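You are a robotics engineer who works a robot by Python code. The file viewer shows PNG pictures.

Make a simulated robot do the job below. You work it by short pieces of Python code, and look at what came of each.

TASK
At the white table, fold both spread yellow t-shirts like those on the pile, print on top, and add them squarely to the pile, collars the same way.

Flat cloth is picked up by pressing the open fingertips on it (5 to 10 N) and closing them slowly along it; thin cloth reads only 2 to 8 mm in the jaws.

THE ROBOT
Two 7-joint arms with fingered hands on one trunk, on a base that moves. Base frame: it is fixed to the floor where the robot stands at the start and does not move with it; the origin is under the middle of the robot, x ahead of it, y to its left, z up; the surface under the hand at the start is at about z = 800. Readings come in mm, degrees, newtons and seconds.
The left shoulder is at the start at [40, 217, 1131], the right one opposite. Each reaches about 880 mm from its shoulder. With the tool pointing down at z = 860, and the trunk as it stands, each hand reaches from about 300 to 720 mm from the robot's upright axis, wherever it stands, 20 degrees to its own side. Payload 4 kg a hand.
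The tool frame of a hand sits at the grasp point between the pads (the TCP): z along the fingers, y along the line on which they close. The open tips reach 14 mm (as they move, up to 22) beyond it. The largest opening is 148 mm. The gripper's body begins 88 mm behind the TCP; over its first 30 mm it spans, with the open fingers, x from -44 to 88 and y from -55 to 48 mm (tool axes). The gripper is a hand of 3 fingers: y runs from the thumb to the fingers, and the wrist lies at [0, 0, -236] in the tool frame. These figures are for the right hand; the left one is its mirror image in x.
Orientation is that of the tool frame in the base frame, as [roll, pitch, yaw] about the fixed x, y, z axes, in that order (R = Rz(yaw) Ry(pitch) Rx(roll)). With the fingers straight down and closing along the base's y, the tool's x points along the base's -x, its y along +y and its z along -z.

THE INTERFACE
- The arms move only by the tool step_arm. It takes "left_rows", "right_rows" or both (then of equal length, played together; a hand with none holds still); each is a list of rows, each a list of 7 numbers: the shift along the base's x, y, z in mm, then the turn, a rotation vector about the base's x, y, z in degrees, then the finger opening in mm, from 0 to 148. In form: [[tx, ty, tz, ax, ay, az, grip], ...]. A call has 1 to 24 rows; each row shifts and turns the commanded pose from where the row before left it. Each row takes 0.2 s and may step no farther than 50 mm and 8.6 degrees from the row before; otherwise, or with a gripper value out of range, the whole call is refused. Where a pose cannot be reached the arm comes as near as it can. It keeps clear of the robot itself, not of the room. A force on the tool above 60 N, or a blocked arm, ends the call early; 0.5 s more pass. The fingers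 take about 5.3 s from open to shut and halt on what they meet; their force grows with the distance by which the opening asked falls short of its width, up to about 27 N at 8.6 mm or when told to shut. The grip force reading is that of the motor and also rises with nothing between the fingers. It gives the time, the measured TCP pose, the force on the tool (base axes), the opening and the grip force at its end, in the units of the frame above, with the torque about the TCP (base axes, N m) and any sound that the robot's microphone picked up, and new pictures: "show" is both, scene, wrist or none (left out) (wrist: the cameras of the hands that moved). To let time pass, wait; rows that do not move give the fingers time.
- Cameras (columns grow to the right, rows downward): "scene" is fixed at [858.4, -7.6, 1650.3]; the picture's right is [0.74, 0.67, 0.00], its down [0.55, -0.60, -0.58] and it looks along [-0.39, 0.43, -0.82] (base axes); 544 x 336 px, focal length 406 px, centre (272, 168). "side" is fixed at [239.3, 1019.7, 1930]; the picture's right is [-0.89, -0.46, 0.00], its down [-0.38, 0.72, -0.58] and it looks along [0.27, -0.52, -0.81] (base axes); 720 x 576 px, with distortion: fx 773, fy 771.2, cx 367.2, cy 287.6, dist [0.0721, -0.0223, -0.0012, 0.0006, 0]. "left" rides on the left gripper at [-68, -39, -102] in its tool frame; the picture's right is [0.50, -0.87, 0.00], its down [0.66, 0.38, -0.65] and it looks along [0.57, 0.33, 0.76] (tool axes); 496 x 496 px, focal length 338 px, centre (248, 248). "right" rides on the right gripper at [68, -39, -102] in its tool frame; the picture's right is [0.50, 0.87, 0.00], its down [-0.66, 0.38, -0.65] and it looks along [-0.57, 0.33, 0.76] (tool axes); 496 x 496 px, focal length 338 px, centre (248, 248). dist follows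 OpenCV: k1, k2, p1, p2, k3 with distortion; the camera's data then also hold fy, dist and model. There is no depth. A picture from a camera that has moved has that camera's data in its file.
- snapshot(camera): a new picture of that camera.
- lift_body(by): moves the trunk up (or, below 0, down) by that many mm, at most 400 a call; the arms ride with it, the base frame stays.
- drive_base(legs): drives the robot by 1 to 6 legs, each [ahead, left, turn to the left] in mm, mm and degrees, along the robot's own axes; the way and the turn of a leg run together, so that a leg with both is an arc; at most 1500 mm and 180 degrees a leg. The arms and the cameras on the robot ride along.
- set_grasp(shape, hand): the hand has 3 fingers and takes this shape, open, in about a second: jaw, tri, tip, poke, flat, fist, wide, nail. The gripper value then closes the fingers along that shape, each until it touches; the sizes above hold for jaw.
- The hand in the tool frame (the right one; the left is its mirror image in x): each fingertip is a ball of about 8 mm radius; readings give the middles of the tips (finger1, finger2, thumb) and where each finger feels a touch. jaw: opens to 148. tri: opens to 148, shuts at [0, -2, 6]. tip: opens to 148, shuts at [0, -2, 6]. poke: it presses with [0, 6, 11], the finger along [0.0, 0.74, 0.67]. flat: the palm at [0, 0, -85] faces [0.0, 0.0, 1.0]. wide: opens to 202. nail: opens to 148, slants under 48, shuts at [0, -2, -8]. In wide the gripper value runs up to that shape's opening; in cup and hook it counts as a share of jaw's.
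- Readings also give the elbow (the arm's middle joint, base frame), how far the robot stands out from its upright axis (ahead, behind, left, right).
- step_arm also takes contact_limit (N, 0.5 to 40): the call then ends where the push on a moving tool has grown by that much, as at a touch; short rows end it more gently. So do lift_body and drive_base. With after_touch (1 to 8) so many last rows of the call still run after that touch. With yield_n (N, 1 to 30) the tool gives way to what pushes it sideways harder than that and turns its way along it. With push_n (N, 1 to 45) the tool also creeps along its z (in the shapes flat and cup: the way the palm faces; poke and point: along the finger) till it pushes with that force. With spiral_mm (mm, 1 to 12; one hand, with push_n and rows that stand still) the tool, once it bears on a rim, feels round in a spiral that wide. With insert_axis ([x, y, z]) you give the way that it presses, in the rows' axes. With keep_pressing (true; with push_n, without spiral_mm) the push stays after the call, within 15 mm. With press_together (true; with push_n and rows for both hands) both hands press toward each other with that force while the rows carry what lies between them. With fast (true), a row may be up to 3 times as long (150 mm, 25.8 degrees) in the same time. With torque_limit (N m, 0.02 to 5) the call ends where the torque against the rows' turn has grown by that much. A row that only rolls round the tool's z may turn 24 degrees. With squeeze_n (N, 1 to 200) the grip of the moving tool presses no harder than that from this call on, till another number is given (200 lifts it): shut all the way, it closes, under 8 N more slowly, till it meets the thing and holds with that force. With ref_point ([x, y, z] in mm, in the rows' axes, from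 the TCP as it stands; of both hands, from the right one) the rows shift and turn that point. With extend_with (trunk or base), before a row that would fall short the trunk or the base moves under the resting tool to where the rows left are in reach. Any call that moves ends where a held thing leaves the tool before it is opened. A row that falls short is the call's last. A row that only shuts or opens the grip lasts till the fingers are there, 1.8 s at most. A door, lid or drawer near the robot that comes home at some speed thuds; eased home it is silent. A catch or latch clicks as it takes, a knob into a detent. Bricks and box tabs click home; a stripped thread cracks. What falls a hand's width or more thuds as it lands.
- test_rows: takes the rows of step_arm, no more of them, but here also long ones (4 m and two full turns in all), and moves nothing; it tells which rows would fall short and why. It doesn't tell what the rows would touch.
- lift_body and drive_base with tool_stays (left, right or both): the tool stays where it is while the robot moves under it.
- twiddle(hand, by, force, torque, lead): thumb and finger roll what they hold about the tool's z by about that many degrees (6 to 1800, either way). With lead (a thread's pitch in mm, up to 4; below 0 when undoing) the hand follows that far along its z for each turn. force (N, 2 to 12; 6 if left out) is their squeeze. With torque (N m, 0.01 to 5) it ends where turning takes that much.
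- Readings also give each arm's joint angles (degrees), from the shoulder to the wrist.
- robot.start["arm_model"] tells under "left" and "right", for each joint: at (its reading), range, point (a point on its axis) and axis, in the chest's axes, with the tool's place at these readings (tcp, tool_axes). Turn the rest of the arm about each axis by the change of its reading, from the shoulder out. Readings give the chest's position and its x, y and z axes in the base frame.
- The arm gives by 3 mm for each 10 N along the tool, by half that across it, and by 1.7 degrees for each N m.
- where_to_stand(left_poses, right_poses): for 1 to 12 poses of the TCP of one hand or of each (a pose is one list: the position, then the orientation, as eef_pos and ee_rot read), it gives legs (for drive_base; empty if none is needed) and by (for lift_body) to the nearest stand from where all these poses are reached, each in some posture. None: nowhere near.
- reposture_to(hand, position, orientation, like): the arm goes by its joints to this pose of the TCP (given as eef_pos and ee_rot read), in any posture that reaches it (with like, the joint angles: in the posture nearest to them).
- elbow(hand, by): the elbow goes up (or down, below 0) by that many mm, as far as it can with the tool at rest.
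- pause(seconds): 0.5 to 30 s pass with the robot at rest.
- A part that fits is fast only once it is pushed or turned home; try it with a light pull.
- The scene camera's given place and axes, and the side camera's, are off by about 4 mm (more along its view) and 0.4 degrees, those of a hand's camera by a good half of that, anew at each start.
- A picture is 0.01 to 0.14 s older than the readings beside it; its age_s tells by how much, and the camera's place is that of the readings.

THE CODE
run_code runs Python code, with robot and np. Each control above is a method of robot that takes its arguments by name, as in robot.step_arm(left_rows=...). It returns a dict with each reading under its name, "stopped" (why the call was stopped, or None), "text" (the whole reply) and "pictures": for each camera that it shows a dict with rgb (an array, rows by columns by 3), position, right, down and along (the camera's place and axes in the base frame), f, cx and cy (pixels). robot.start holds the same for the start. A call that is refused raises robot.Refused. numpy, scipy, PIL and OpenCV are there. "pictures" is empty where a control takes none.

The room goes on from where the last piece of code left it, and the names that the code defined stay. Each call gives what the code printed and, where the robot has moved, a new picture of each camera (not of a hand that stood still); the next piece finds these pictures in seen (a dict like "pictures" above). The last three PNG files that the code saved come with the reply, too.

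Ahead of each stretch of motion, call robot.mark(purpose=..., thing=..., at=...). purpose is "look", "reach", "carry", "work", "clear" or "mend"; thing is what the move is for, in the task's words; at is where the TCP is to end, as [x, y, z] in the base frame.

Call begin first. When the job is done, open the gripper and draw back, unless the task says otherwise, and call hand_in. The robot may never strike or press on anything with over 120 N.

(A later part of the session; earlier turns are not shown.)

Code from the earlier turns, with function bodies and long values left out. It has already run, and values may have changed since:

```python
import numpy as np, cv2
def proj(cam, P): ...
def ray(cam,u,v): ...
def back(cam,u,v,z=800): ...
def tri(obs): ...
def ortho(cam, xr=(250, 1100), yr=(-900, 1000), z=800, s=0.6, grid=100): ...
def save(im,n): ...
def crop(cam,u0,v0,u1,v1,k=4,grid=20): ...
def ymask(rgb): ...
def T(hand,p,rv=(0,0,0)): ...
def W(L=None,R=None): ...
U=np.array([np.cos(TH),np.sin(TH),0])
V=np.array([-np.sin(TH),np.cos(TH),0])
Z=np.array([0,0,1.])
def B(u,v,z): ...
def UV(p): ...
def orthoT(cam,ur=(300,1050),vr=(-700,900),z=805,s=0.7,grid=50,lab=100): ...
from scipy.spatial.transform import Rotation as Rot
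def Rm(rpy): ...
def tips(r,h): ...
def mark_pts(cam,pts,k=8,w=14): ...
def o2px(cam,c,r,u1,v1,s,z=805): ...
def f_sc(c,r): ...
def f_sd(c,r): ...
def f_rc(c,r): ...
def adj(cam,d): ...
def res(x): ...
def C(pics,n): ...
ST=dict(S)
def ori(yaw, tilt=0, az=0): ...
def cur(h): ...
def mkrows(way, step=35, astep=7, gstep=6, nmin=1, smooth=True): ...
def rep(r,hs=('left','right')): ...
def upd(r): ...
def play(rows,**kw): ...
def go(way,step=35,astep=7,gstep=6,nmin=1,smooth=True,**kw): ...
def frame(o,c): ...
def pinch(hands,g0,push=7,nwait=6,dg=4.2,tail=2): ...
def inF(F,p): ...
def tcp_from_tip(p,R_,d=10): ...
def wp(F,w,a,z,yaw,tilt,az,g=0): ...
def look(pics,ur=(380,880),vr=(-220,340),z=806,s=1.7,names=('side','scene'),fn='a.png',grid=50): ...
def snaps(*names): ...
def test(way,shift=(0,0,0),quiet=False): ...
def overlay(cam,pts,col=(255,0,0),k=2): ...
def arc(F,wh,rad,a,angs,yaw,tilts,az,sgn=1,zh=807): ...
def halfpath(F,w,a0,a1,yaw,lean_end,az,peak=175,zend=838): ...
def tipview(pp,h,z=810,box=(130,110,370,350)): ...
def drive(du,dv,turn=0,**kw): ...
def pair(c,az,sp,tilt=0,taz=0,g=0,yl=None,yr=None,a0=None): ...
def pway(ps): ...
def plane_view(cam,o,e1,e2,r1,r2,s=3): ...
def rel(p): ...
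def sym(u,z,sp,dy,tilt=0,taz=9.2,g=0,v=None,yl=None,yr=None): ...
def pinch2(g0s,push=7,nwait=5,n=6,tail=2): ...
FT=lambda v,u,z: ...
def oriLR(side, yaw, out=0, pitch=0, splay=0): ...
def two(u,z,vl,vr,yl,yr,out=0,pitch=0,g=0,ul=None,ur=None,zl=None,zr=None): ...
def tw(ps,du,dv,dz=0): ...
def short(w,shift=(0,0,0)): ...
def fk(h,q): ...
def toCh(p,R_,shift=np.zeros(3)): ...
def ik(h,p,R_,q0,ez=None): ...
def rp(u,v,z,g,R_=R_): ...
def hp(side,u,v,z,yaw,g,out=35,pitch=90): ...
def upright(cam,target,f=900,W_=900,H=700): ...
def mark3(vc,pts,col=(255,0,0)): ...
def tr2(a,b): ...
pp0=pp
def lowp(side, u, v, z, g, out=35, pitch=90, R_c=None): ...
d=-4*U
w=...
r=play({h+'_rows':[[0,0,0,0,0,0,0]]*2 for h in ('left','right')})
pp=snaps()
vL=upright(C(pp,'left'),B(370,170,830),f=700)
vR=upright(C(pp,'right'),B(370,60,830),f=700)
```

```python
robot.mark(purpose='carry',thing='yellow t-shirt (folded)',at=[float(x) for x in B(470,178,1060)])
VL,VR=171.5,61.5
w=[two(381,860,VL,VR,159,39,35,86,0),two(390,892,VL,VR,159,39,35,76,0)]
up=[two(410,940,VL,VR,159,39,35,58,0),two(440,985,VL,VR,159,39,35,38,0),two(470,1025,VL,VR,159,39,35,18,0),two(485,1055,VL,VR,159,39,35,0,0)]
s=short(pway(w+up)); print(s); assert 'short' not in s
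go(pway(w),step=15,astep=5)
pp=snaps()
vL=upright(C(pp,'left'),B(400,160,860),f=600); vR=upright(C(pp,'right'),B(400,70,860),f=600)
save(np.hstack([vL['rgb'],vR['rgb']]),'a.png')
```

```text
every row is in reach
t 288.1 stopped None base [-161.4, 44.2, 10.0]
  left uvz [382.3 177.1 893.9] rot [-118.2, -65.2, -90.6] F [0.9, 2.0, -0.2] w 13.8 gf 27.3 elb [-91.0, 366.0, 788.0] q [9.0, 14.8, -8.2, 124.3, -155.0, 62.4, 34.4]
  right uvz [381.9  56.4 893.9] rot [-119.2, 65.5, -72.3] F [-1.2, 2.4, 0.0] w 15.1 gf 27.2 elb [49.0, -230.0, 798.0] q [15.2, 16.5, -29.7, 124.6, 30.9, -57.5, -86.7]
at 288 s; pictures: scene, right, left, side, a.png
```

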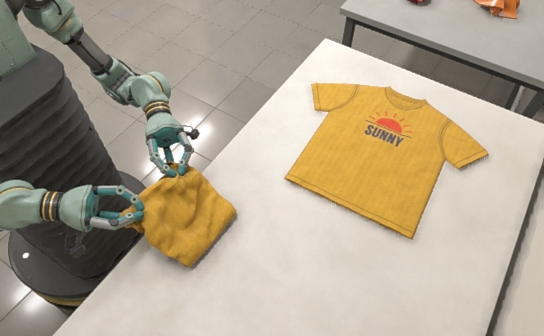

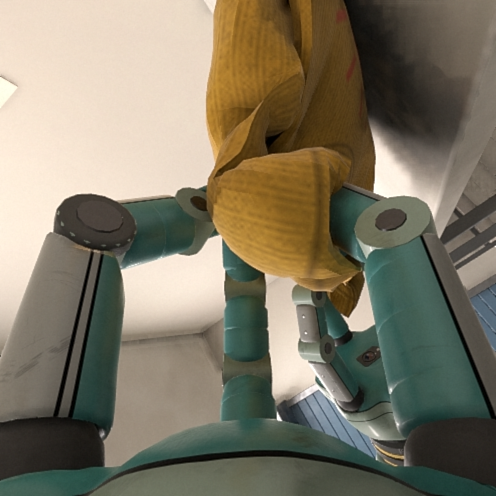

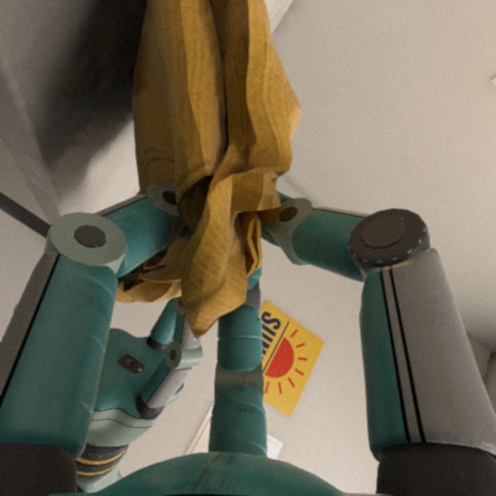

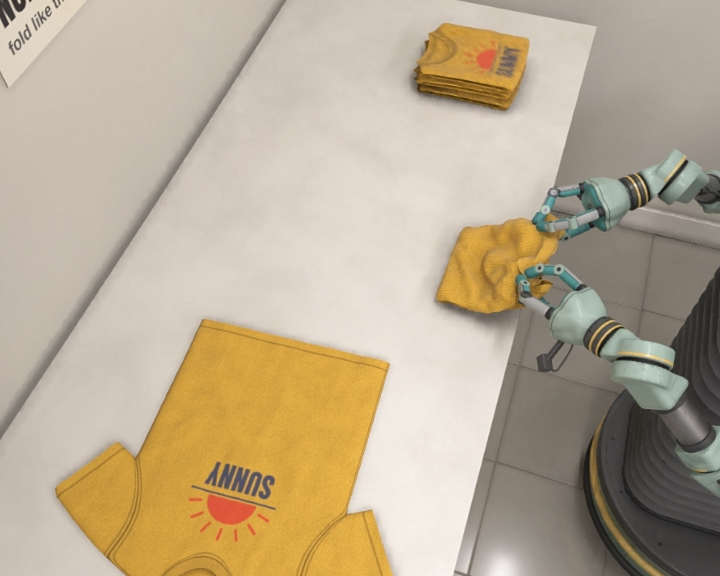

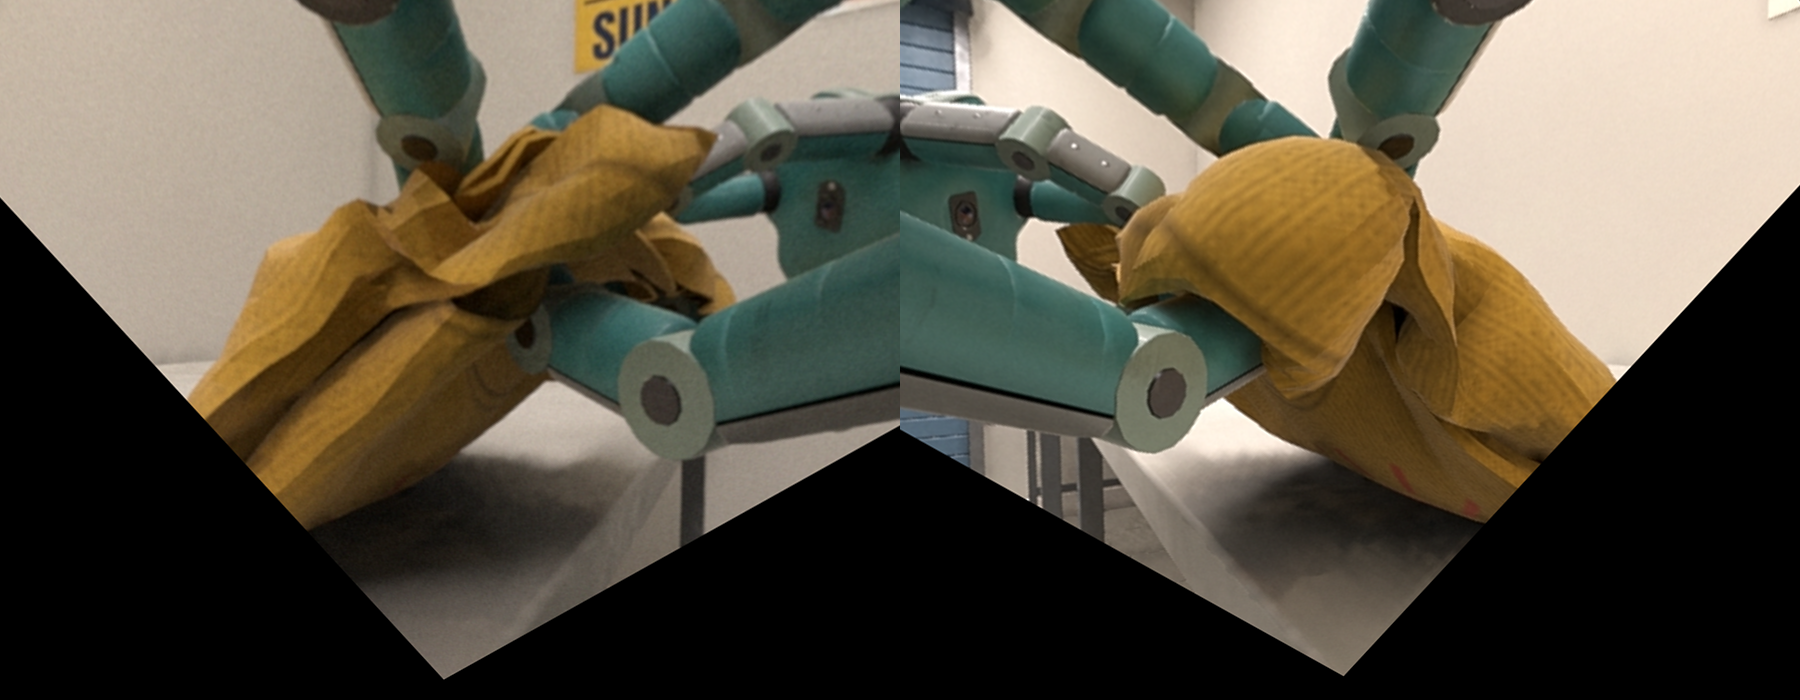

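```python
up=[two(412,935,VL,VR,159,39,35,58,0),two(448,968,VL,VR,159,39,35,38,0),two(480,1000,VL,VR,159,39,35,18,0)]
go(pway(up),step=20,astep=5)
pp=snaps()
vL=upright(C(pp,'left'),B(490,130,930),f=500); vR=upright(C(pp,'right'),B(490,100,930),f=500)
save(np.hstack([vL['rgb'],vR['rgb']]),'a.png')
```

```text
t 291.4 stopped None base [-161.5, 44.2, 10.0]
  left uvz [ 476.9  177.4 1007.3] rot [157.8, -32.6, -20.2] F [0.8, 0.7, -0.7] w 13.8 gf 26.7 elb [140.0, 452.0, 1037.0] q [69.8, 24.2, -36.2, 80.9, -140.9, 114.0, 58.7]
  right uvz [ 477.2   56.  1008.2] rot [157.4, 32.9, -141.8] F [-1.1, -0.3, -0.4] w 14.6 gf 26.8 elb [267.0, -174.0, 1023.0] q [68.4, 14.0, -33.9, 82.3, 105.6, -116.1, -37.7]
at 291 s; pictures: scene, right, left, side, a.png
```

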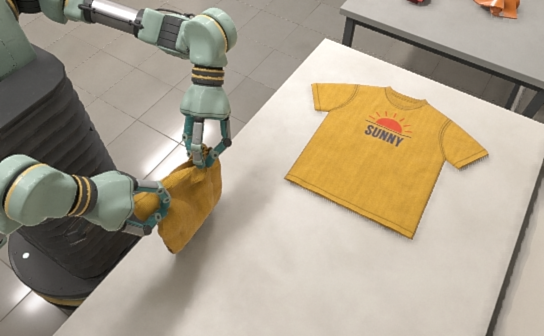

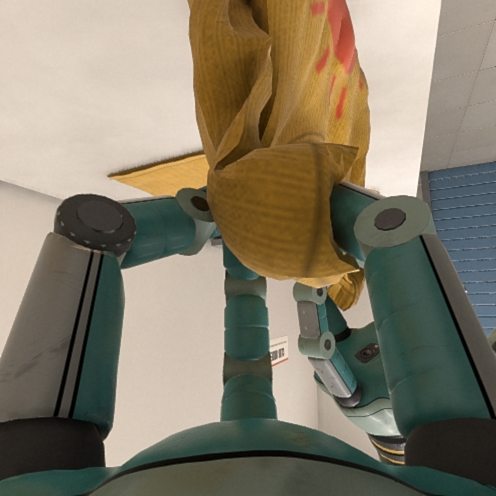

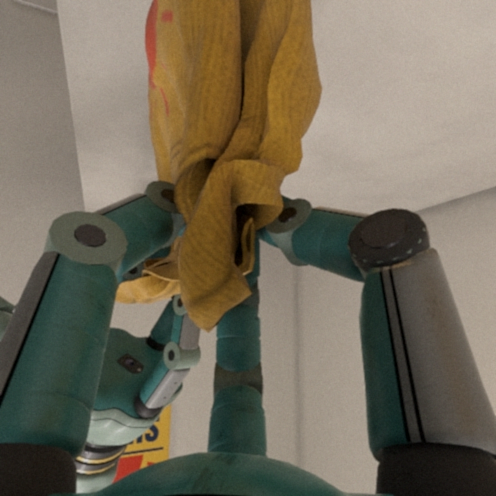

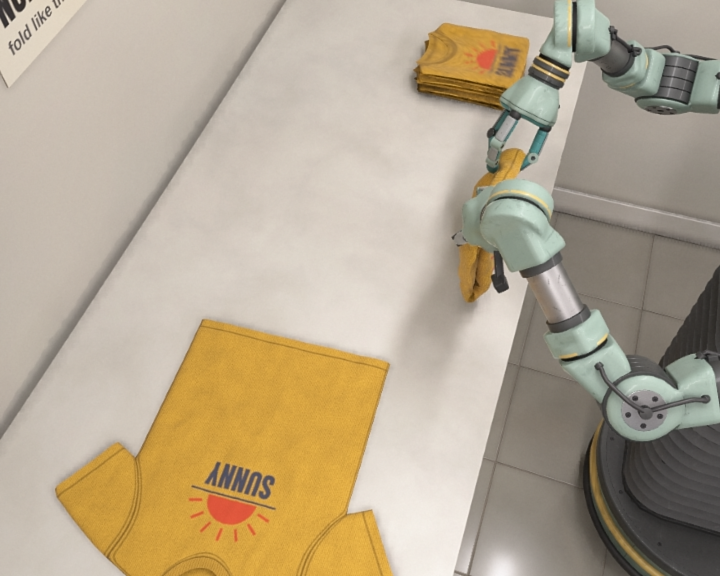

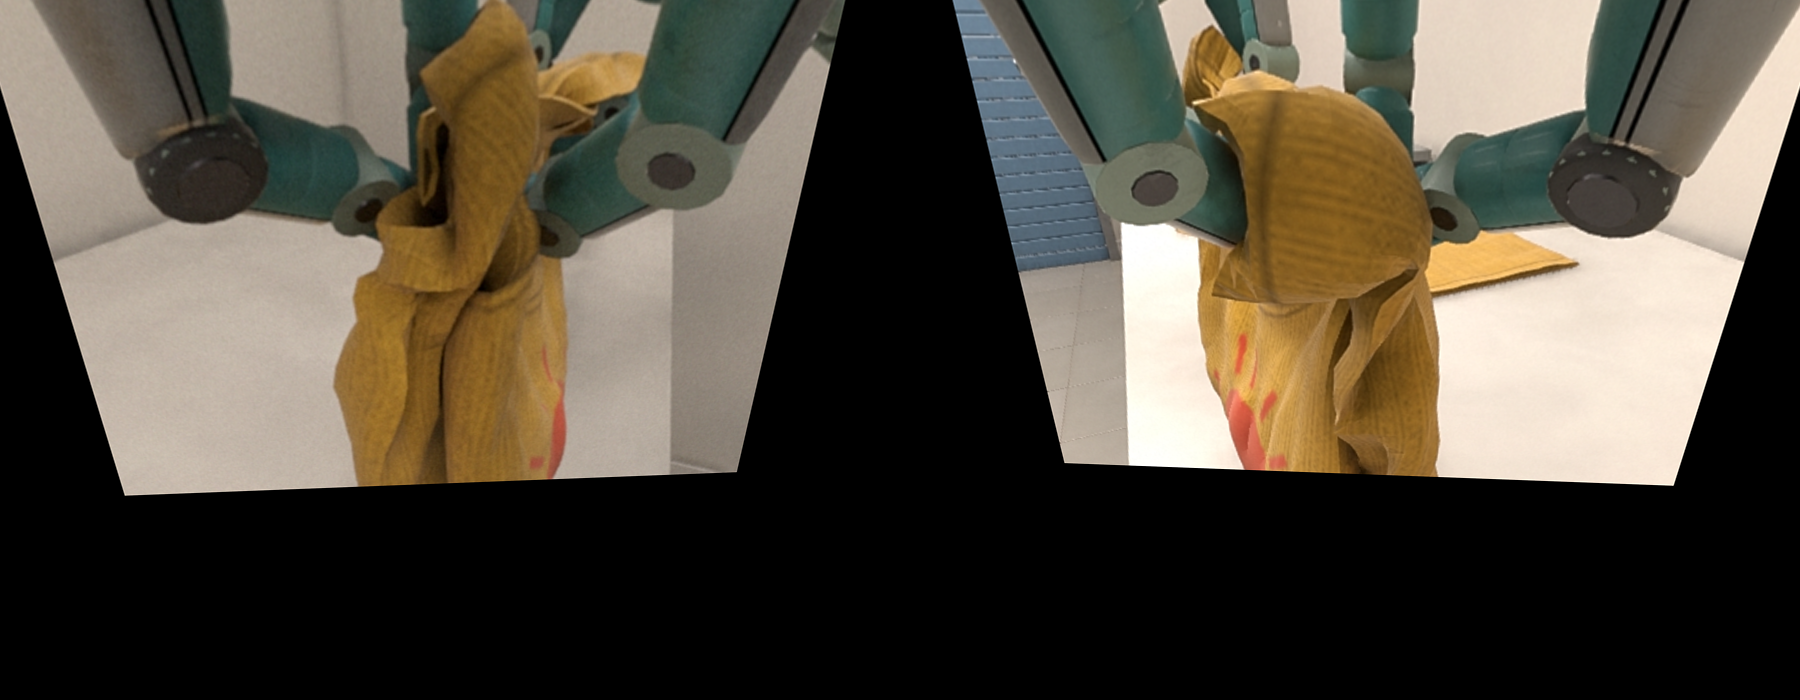

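```python
im=plane_view(C(pp,'scene'),B(492,0,0),-V,Z,(-280,40),(780,1060),s=3)
im2=cv2.resize(pp['side']['rgb'][130:330,420:570],None,fx=4.2,fy=4.2,interpolation=cv2.INTER_CUBIC)
save(np.hstack([im,im2]),'a.png')
X,e=tri([(C(pp,'side'),470,302),(C(pp,'scene'),220,199)]); print(UV(X).round(0),np.round(e,1))
look(pp,ur=(440,780),vr=(-540,-260),z=857,s=3,names=('side',),fn='b.png',grid=25)
```

```text
[470. 204. 824.] [5.1 5.1]
at 291 s; pictures: a.png, b.png
```

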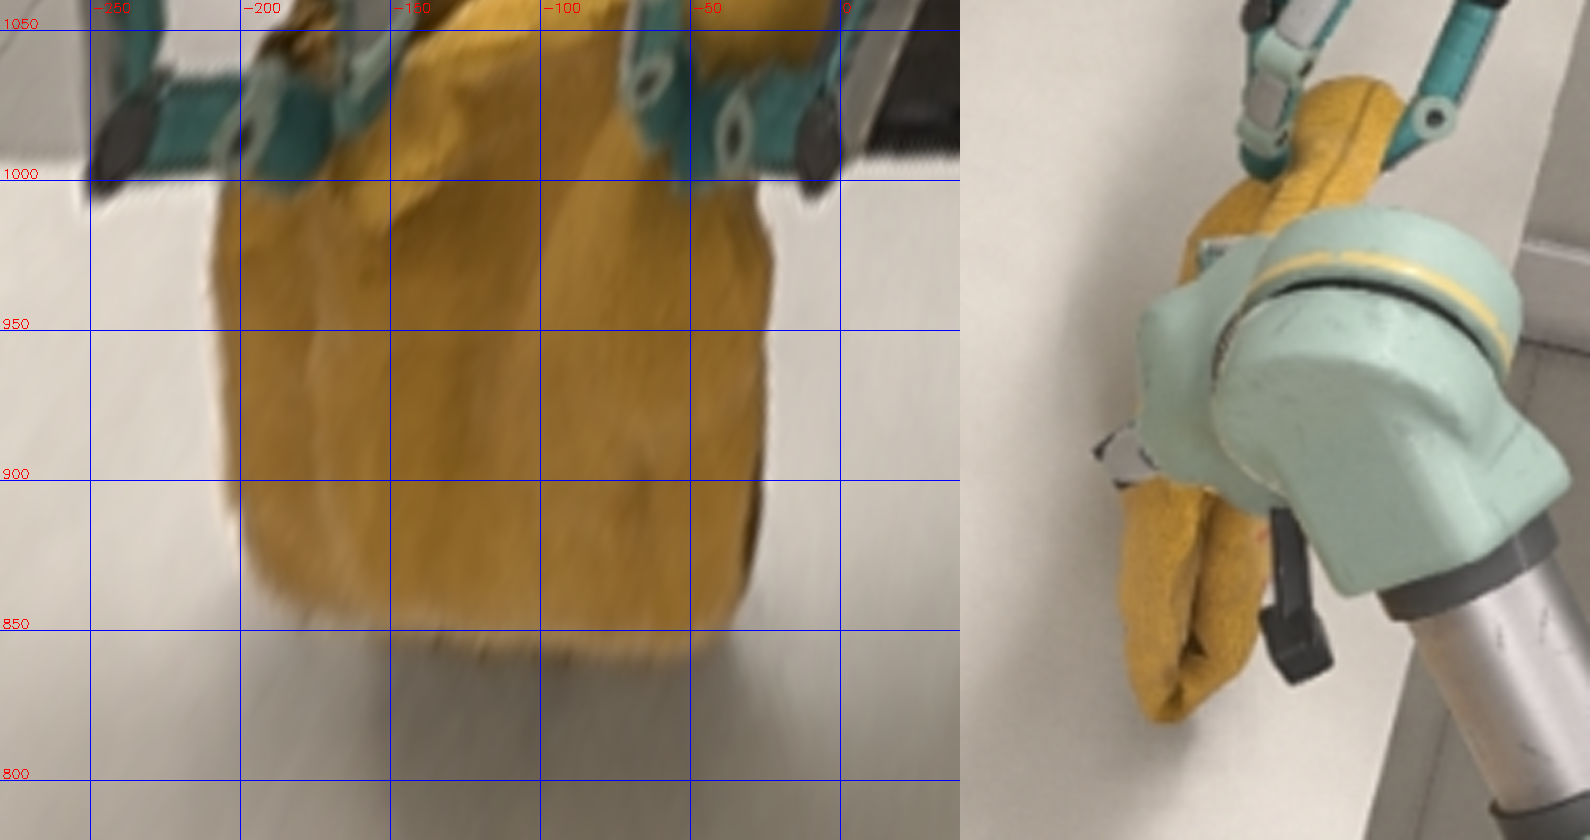

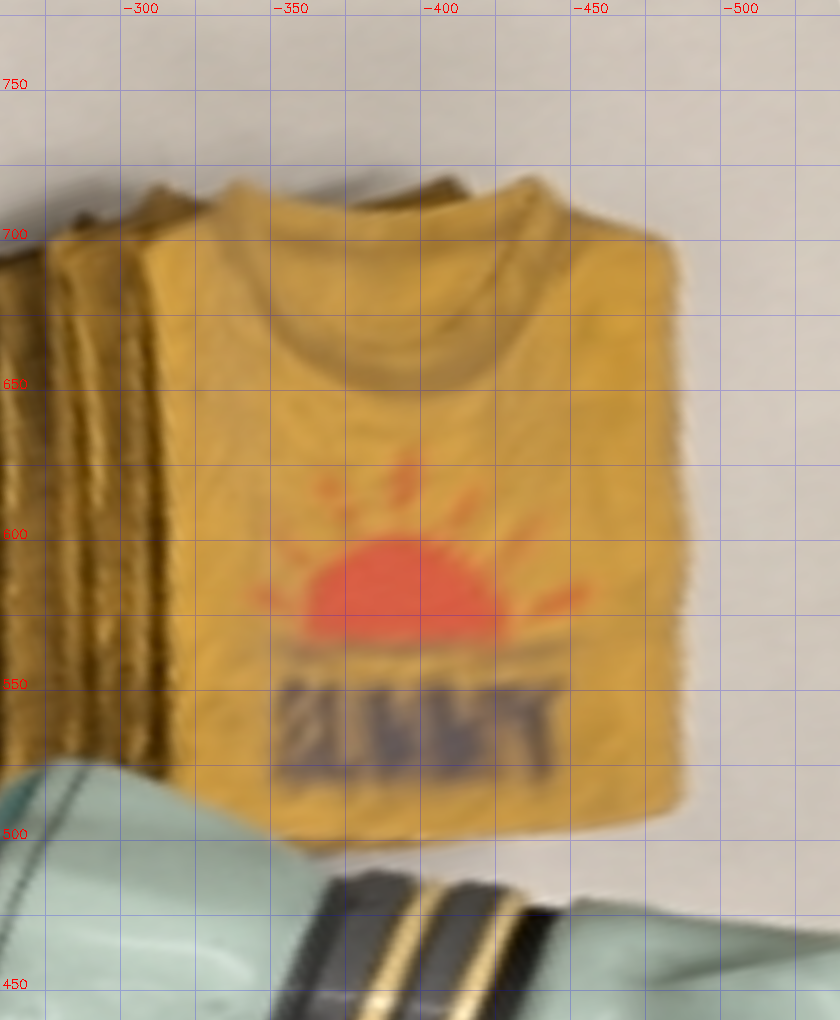

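```python
b0=UV([*ST['robot x, y, heading'][:2],0]); print(b0)
tgt=np.array([116,-305]); du_,dv_=tgt-b0[:2]
PL,PR=-341.5,-451.5
carry=[two(495,1062,PL,PR,159,39,35,0,0)]
lay=[two(514,1034,PL,PR,159,39,35,0,0),two(550,1018,PL,PR,159,39,35,-10,0),two(600,982,PL,PR,159,39,35,-20,0),two(640,938,PL,PR,159,39,35,-26,0),two(668,897,PL,PR,159,39,35,-30,0),
     two(668,897,PL,PR,159,39,35,-30,45),two(720,897,PL,PR,159,39,35,-15,45),two(772,897,PL,PR,159,39,35,0,45),two(760,950,PL,PR,159,39,35,5,45)]
print(short(pway(tw(carry+lay,du_,dv_))))
CH=np.array(ST['chest position']); CA=np.array(ST['chest axes'])
q=np.array(ST['right_joint angles'])
for ps in carry+lay:
    p,R_=toCh(ps[1][0],ps[1][1],B(du_,dv_,0)); q,e,el=ik('right',p,R_,q); print(q.round(0),round(e,1),UV(CA.T@el+CH+B(du_,dv_,0)).round(0))
```

```text
[-152.35575831   69.45223473    0.        ]
every row is in reach
[  77.   53.  -43.  124.  150. -111.   -7.] 0.0 [ 403. -799. 1098.]
[  72.   52.  -42.  122.  146. -111.  -11.] 0.0 [ 404. -794. 1076.]
[  73.   47.  -48.  107.  152. -116.  -14.] 0.0 [ 426. -772. 1073.]
[  74.   40.  -54.   87.  157. -124.  -18.] 0.0 [ 454. -736. 1065.]
[  73.   33.  -57.   68.  159. -131.  -24.] 0.0 [ 477. -696. 1055.]
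[  74.   25.  -59.   48.  159. -137.  -30.] 0.0 [ 496. -652. 1050.]
[  74.   25.  -59.   48.  159. -137.  -30.] 0.0 [ 496. -652. 1050.]
[  74.   24.  -52.   47.  141. -127.  -46.] 0.0 [ 500. -643. 1053.]
[  73.   23.  -47.   47.  124. -114.  -63.] 0.0 [ 501. -640. 1050.]
[  74.   28.  -47.   62.  126. -113.  -55.] 0.0 [ 490. -671. 1059.]
at 292 s; pictures: scene, side
```

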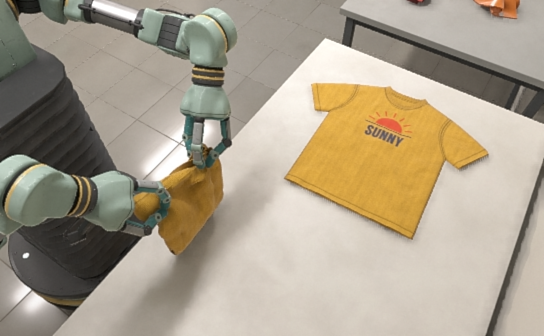

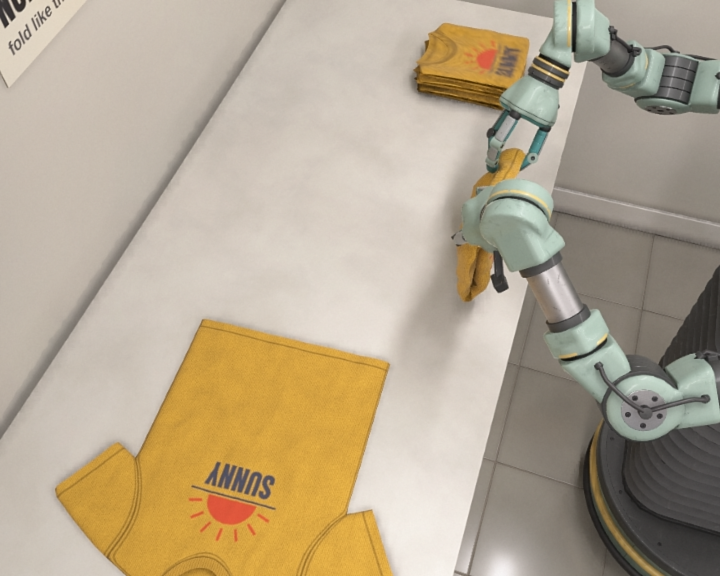

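```python
save(cv2.resize(pp0['side']['rgb'][130:300,520:720],None,fx=5,fy=5,interpolation=cv2.INTER_CUBIC),'a.png')
cs=C(pp0,'side')
for px in [(549,210),(660,232),(719,243)]: print(px,UV(back(cs,*px,0)).round(0))
print(ST['stands out'],ST['right_elbow'],UV(ST['right_elbow']))
```

```text
(549, 210) [ 358. -806.    0.]
(660, 232) [   8. -822.    0.]
(719, 243) [-169. -832.    0.]
[670.0, 280.0, 430.0, 360.0] [267.0, -174.0, 1023.0] [ 235.74605612 -214.44998724 1023.        ]
at 292 s; pictures: a.png
```

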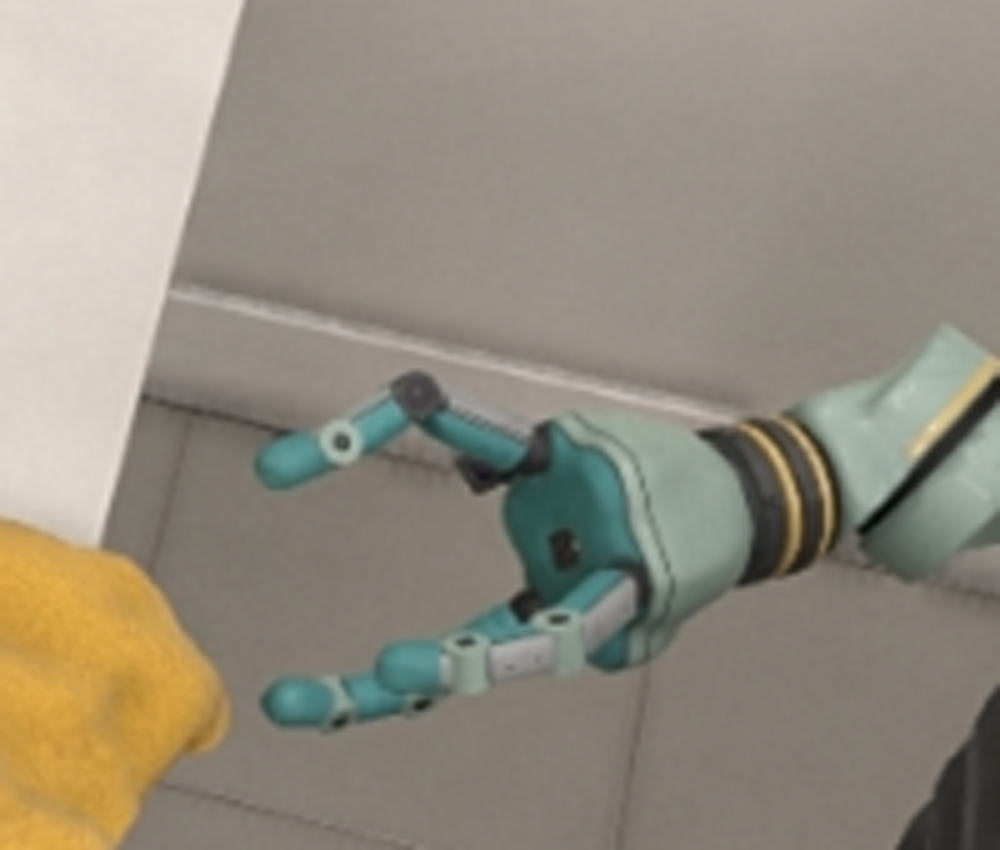

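```python
b0=UV([*ST['robot x, y, heading'][:2],0])
t1=np.array([10,-250]); t2=np.array([120,-280]); d1=t1-b0[:2]; d2=t2-b0[:2]
carry=[two(500,1060,PL,PR,159,39,35,0,0)]
lay1=[two(514,1032,PL,PR,159,39,35,0,0),two(550,1016,PL,PR,159,39,35,-9,0),two(604,976,PL,PR,159,39,35,-18,0)]
lay2=[two(604,976,PL,PR,159,39,35,-18,0),two(640,938,PL,PR,159,39,35,-25,0),two(668,897,PL,PR,159,39,35,-30,0),two(668,897,PL,PR,159,39,35,-30,45),two(720,897,PL,PR,159,39,35,-15,45),two(772,897,PL,PR,159,39,35,0,45)]
s=short(pway(tw(carry+lay1,*d1)+tw(lay2,*d2))); print(s); assert 'short' not in s
robot.mark(purpose='carry',thing='yellow t-shirt (folded) to the pile',at=[float(x) for x in B(500,-336,1068)])
go(pway(tw(carry,*d1)),step=22,astep=4)
print(ST['stands out'],'elbow v after drive',UV(ST['right_elbow'])[1]+d1[1],'outermost',t1[1]-ST['stands out'][3])
```

```text
every row is in reach
t 295.5 stopped None base [-161.5, 44.2, 10.0]
  left uvz [ 337.6  -17.5 1068.9] rot [148.7, -17.0, -16.0] F [0.2, 0.1, -0.3] w 13.6 gf 27.2 elb [194.0, 340.0, 1073.0] q [77.1, 5.3, -42.5, 92.3, -141.6, 126.1, 93.6]
  right uvz [ 337.7 -138.8 1068.2] rot [148.6, 16.4, -145.7] F [-0.6, 0.6, 0.2] w 14.5 gf 27.0 elb [216.0, -372.0, 1093.0] q [76.2, 48.0, -41.3, 96.9, 154.1, -127.4, -19.7]
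[550.0, 280.0, 300.0, 560.0] elbow v after drive -721.2012618770452 outermost -810.0
at 296 s; pictures: scene, right, left, side
```

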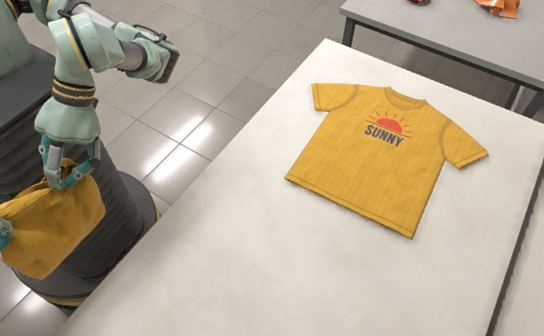

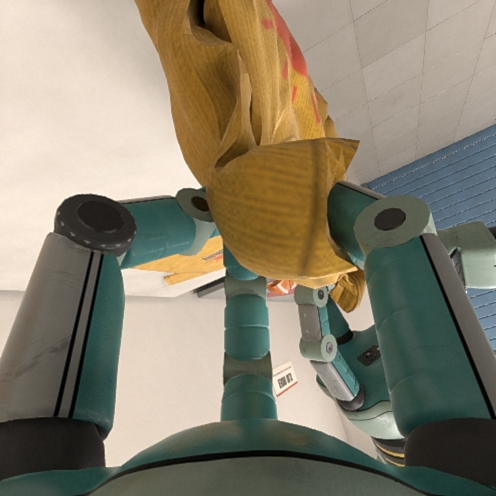

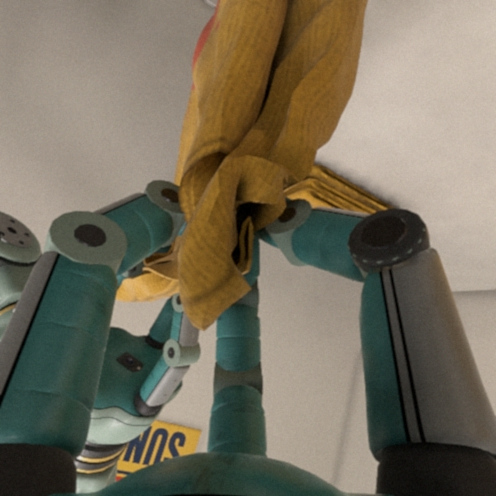

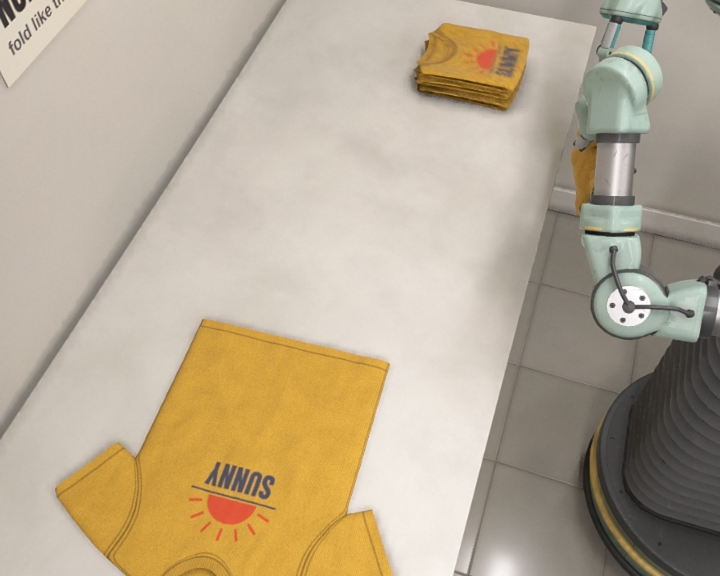

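```python
CH=np.array(ST['chest position']); CA=np.array(ST['chest axes'])
for drop in (0,50,80,110):
    q=np.array(ST['right_joint angles']); print('drop',drop)
    for ps,d_,ez in [(carry[0],d1,1093),(lay1[0],d1,1075),(lay1[2],d1,1075),(lay2[0],d2,1060),(lay2[2],d2,1050)]:
        p,R_=toCh(ps[1][0],ps[1][1],B(*d_,0)); q,e,el=ik('right',p,R_,q,ez-drop-CH[2]); print('  ',q.round(0),round(e,1),UV(CA.T@el+CH+B(*d_,0)).round(0))
```

```text
drop 0
   [  76.   47.  -42.   96.  153. -127.  -20.] 0.0 [ 320. -722. 1091.]
   [  73.   46.  -41.   95.  149. -126.  -24.] 0.0 [ 322. -717. 1073.]
   [  77.   22.  -31.   43.  171. -180.   -0.] 1.5 [ 398. -591. 1079.]
   [  71.   42.  -51.   88.  156. -126.  -19.] 0.0 [ 446. -726. 1058.]
   [  73.   27.  -56.   48.  161. -141.  -28.] 0.0 [ 494. -641. 1048.]
drop 50
   [  67.   36.  -20.   96.  172. -164.   13.] 0.0 [ 348. -673. 1041.]
   [  64.   35.  -20.   95.  165. -161.    6.] 0.0 [ 346. -667. 1023.]
   [  74.   23.  -27.   49.  170. -180.    3.] 8.3 [ 393. -597. 1063.]
   [  62.   34.  -30.   88.  166. -154.    6.] 0.0 [ 457. -687. 1008.]
   [  66.   22.  -31.   50.  176. -180.    9.] 2.7 [ 493. -617. 1012.]
drop 80
   [  66.   34.  -17.   97.  187. -180.   29.] 3.1 [ 350. -665. 1031.]
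   [  62.   33.  -16.   95.  182. -180.   25.] 2.9 [ 349. -657. 1012.]
   [  72.   23.  -25.   52.  170. -180.    4.] 12.2 [ 391. -599. 1054.]
   [  59.   30.  -23.   88.  187. -180.   31.] 2.0 [ 460. -670.  991.]
   [  64.   22.  -29.   53.  175. -180.   10.] 6.6 [ 489. -619. 1004.]
drop 110
   [  65.   34.  -15.   98.  186. -180.   29.] 6.7 [ 349. -664. 1025.]
   [  61.   32.  -14.   96.  181. -180.   25.] 6.4 [ 347. -655. 1006.]
   [  71.   23.  -23.   54.  169. -180.    5.] 16.0 [ 388. -601. 1046.]
   [  58.   30.  -21.   89.  187. -180.   32.] 5.5 [ 457. -669.  985.]
   [  62.   22.  -27.   56.  174. -180.   12.] 10.4 [ 485. -620.  996.]
at 296 s; pictures: none, as the robot has not moved
```

```python
def rebase(pose,tu,tv,th):
    # a pose wanted when the base stands at (tu,tv) turned th from the table's u -> same arm pose with the base where it is now
    x,y,hd=ST['robot x, y, heading']; r=Rot.from_euler('z',hd-(9.2+th),degrees=True)
    return (r.apply(np.array(pose[0])-B(tu,tv,0))+[x,y,0],r*pose[1],pose[2])
def rb(ps,*T): return [tuple(rebase(p,*T) for p in q) for q in ps]
def lp(u,z,pitch,g=0,ol=35,orr=25,vl=None,vr=None):
    return (hp('left',u,PL if vl is None else vl,z,159,g,ol,pitch),hp('right',u,PR if vr is None else vr,z,39,g,orr,pitch))
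def elbows(ps,T,ez0=None):
    q=np.array(ST['right_joint angles']); CH=np.array(ST['chest position']); CA=np.array(ST['chest axes'])
    x,y,hd=ST['robot x, y, heading']; r=Rot.from_euler('z',hd-(9.2+T[2]),degrees=True); out=[]
    for p_ in rb(ps,*T):
        p=CA@(p_[1][0]-CH); R_=Rot.from_matrix(CA)*p_[1][1]; q,e,el=ik('right',p,R_,q)
        out.append(int(UV(r.inv().apply(CA.T@el+CH-[x,y,0])+B(T[0],T[1],0))[1]))
    return out
for T in ((118,-160,-4),(118,-180,-2),(118,-150,-6)):
  for le in (-25,-20):
    L=[lp(500,1060,0),lp(514,1032,0),lp(550,1016,-8),lp(604,976,-16),lp(642,936,le+2),lp(668,897,le),lp(668,897,le,45),lp(720,897,-6,45),lp(772,897,12,45),lp(760,950,15,45)]
    print(T,le,elbows(L,T),short(pway(rb(L,*T))))
```

```text
(118, -160, -4) -25 [-702, -699, -675, -632, -579, -516, -516, -549, -563, -586] right hand would fall short: row 5 (row 5: joint 5 at its end; short by 33.0 mm and 4.0 degrees
(118, -160, -4) -20 [-702, -699, -675, -632, -594, -551, -551, -545, -558, -581] every row is in reach
(118, -180, -2) -25 [-717, -714, -691, -650, -602, -554, -554, -570, -578, -599] right hand would fall short: row 5 (row 5: joint 5 at its end; short by 12.0 mm and 2.0 degrees
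(118, -180, -2) -20 [-717, -714, -691, -650, -615, -577, -577, -568, -574, -596] every row is in reach
(118, -150, -6) -25 [-693, -689, -665, -620, -561, -477, -477, -529, -550, -576] right hand would fall short: row 5, 6, 7 (row 5: joint 5 at its end; short by 40.0 mm and 6.0 degrees
(118, -150, -6) -20 [-693, -689, -665, -620, -579, -529, -529, -527, -548, -573] every row is in reach
at 296 s; pictures: scene, side
```

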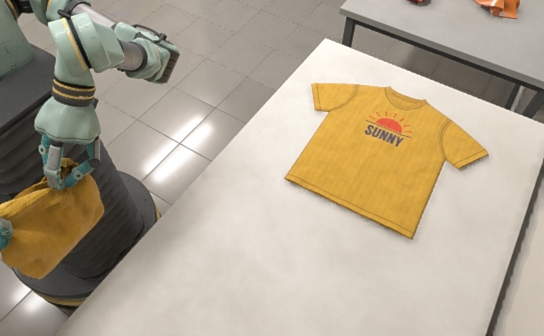

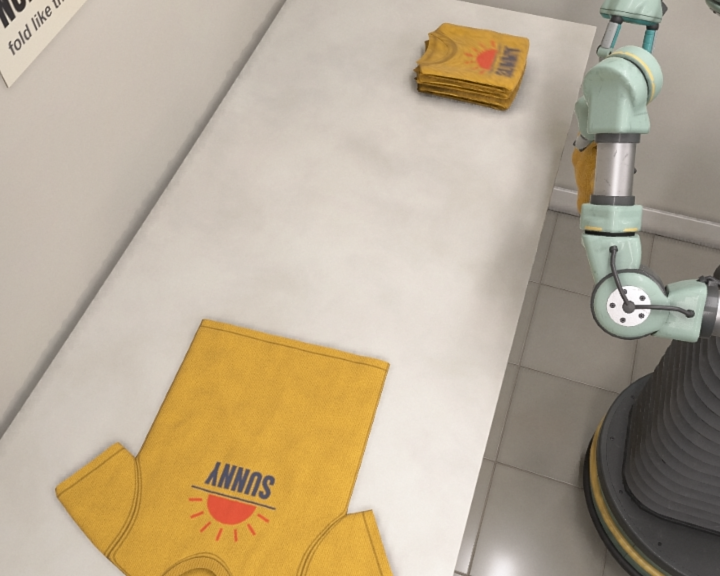

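```python
def drive_to(tu,tv,th,**kw):
    x,y,hd=ST['robot x, y, heading']; turn=9.2+th-hd; d=B(tu,tv,0)-[x,y,0]
    a=np.radians(hd+turn/2); k=1 if abs(turn)<1e-3 else np.radians(turn/2)/np.sin(np.radians(turn/2))
    leg=[float(k*(d[0]*np.cos(a)+d[1]*np.sin(a))),float(k*(-d[0]*np.sin(a)+d[1]*np.cos(a))),float(turn)]
    r=upd(robot.drive_base(legs=[leg],**kw)); rep(r); print('base uv',UV([*r['robot x, y, heading'][:2],0]).round(0),'th',round(r['robot x, y, heading'][2]-9.2,1)); return r
drive_to(115,-155,-5)
print(ST['stands out'],UV(ST['right_elbow']))
pp=snaps()
```

```text
t 298.9 stopped None base [142.0, -134.2, 4.5]
  left uvz [ 597.2 -288.8 1069.1] rot [148.7, -17.0, -21.7] F [0.0, 0.2, -0.2] w 13.4 gf 27.1 elb [526.0, 126.0, 1072.0] q [77.0, 5.5, -42.5, 92.5, -141.6, 126.2, 93.6]
  right uvz [ 585.7 -410.6 1067.9] rot [148.9, 16.5, -151.8] F [-0.1, 0.2, 0.4] w 14.5 gf 27.1 elb [476.0, -586.0, 1093.0] q [76.2, 48.0, -41.3, 97.3, 153.6, -127.2, -19.4]
base uv [ 119. -155.    0.] th -4.7
[550.0, 280.0, 300.0, 560.0] [ 376.18648619 -654.56529667 1093.        ]
at 299 s; pictures: scene, right, left, side
```

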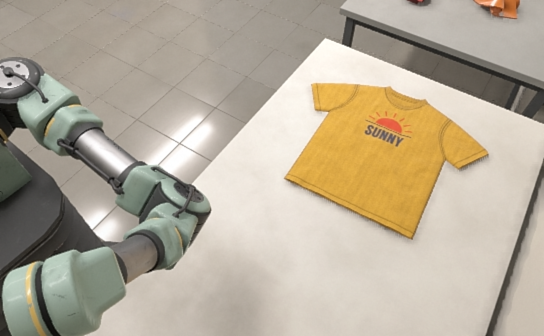

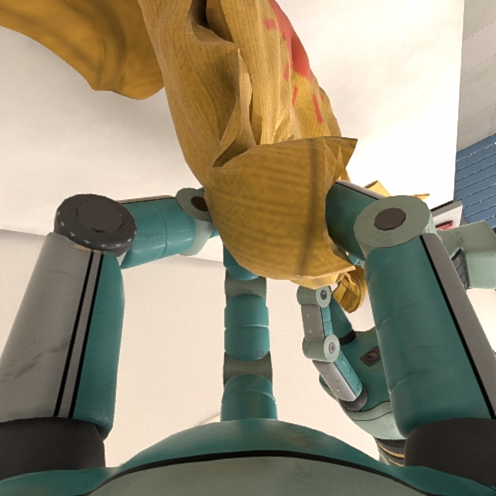

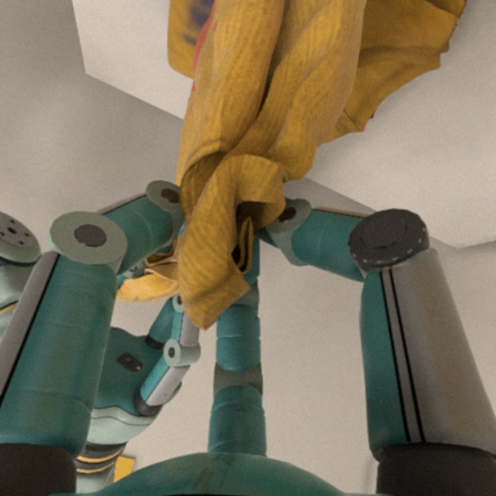

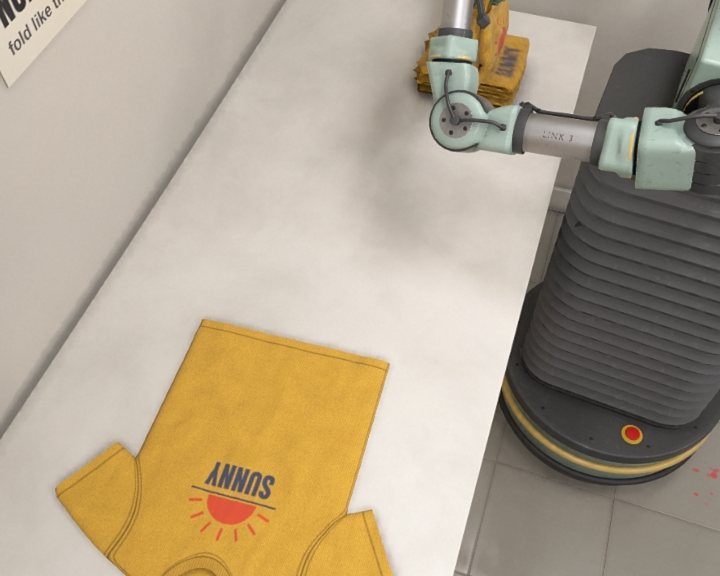

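```python
ims=[orthoT(C(pp,n),(470,770),(-530,-270),z=857,s=2.3,grid=25,lab=50) for n in ('left','right')]+[orthoT(C(pp0,'side'),(470,770),(-530,-270),z=857,s=2.3,grid=25,lab=50)]
save(np.hstack(ims),'a.png')
```

```text
at 299 s; pictures: a.png
```

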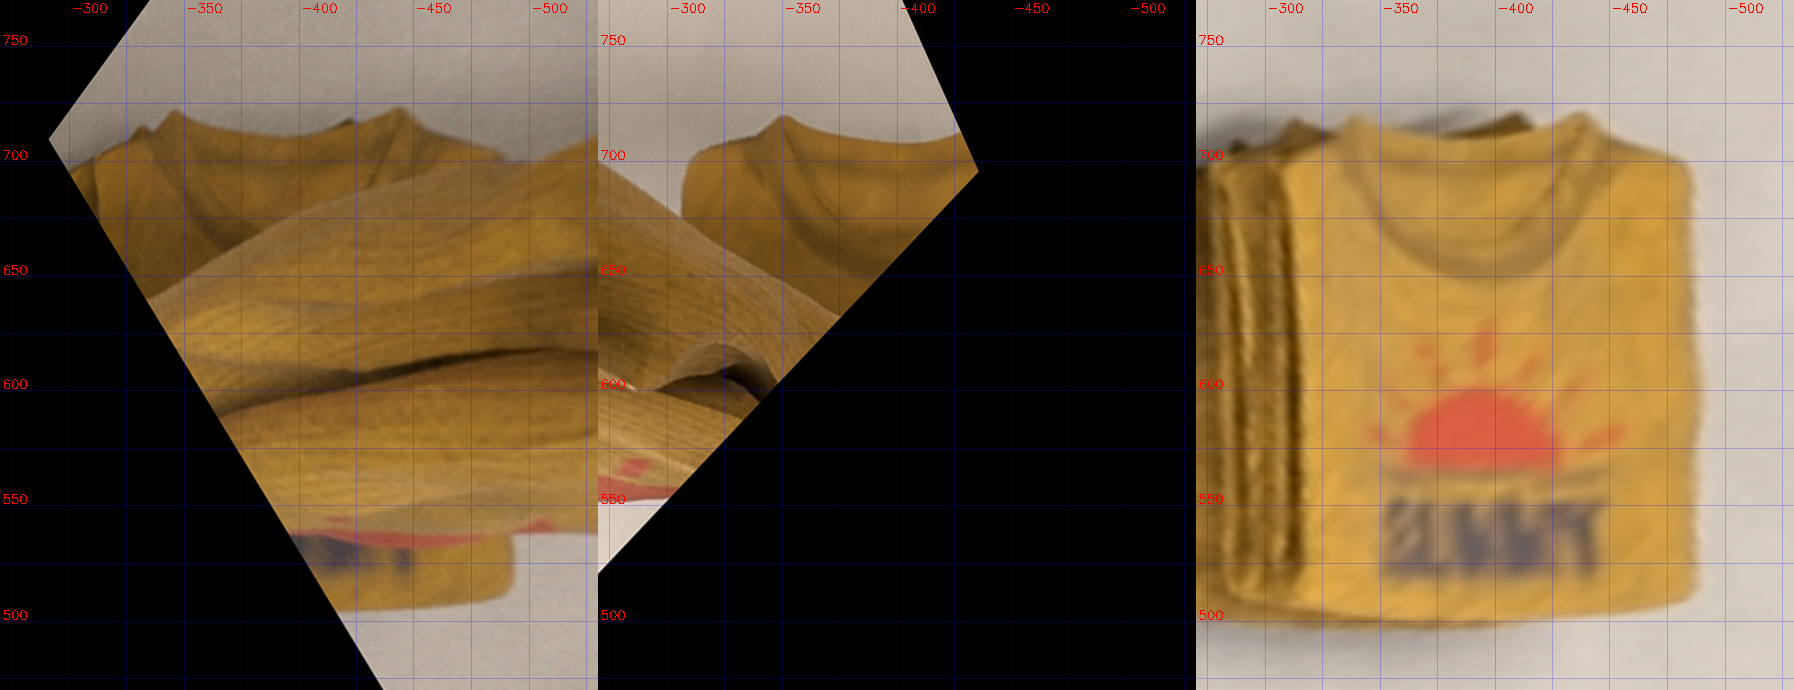

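```python
PL,PR=-343.5,-453.5
robot.mark(purpose='carry',thing='yellow t-shirt (folded) onto the pile',at=[float(x) for x in B(668,-338,905)])
L1=[lp(540,1055,0,orr=28,vl=PL+12,vr=PR+12),lp(518,1034,0)]
L2=[lp(552,1014,-8),lp(604,976,-16),lp(642,936,-19),lp(668,897,-21),lp(668,897,-21,45),lp(720,897,-6,45),lp(772,897,12,45),lp(760,950,15,45)]
s=short(pway(L1+L2)); print(s); assert 'short' not in s
go(pway(L1),step=14,astep=3)
print(ST['stands out'],UV(ST['right_elbow']))
pp=snaps()
save(cv2.resize(pp['side']['rgb'][0:140,390:590],None,fx=6,fy=6,interpolation=cv2.INTER_CUBIC),'a.png')
```

```text
every row is in reach
t 301.2 stopped None base [141.9, -134.2, 4.5]
  left uvz [ 518.6 -338.3 1042. ] rot [148.8, -16.8, -16.3] F [0.8, 0.2, -0.4] w 13.4 gf 26.7 elb [524.0, 92.0, 1051.0] q [74.0, 0.5, -49.2, 107.3, -145.8, 121.8, 117.4]
  right uvz [ 518.7 -457.8 1042.8] rot [157.8, 12.3, -143.4] F [-0.8, 0.0, 0.0] w 14.5 gf 27.6 elb [428.0, -634.0, 1111.0] q [78.6, 59.3, -48.7, 108.1, 159.4, -129.4, -23.0]
[490.0, 280.0, 280.0, 600.0] [ 321.12964845 -694.27354039 1111.        ]
at 301 s; pictures: scene, right, left, side, a.png
```

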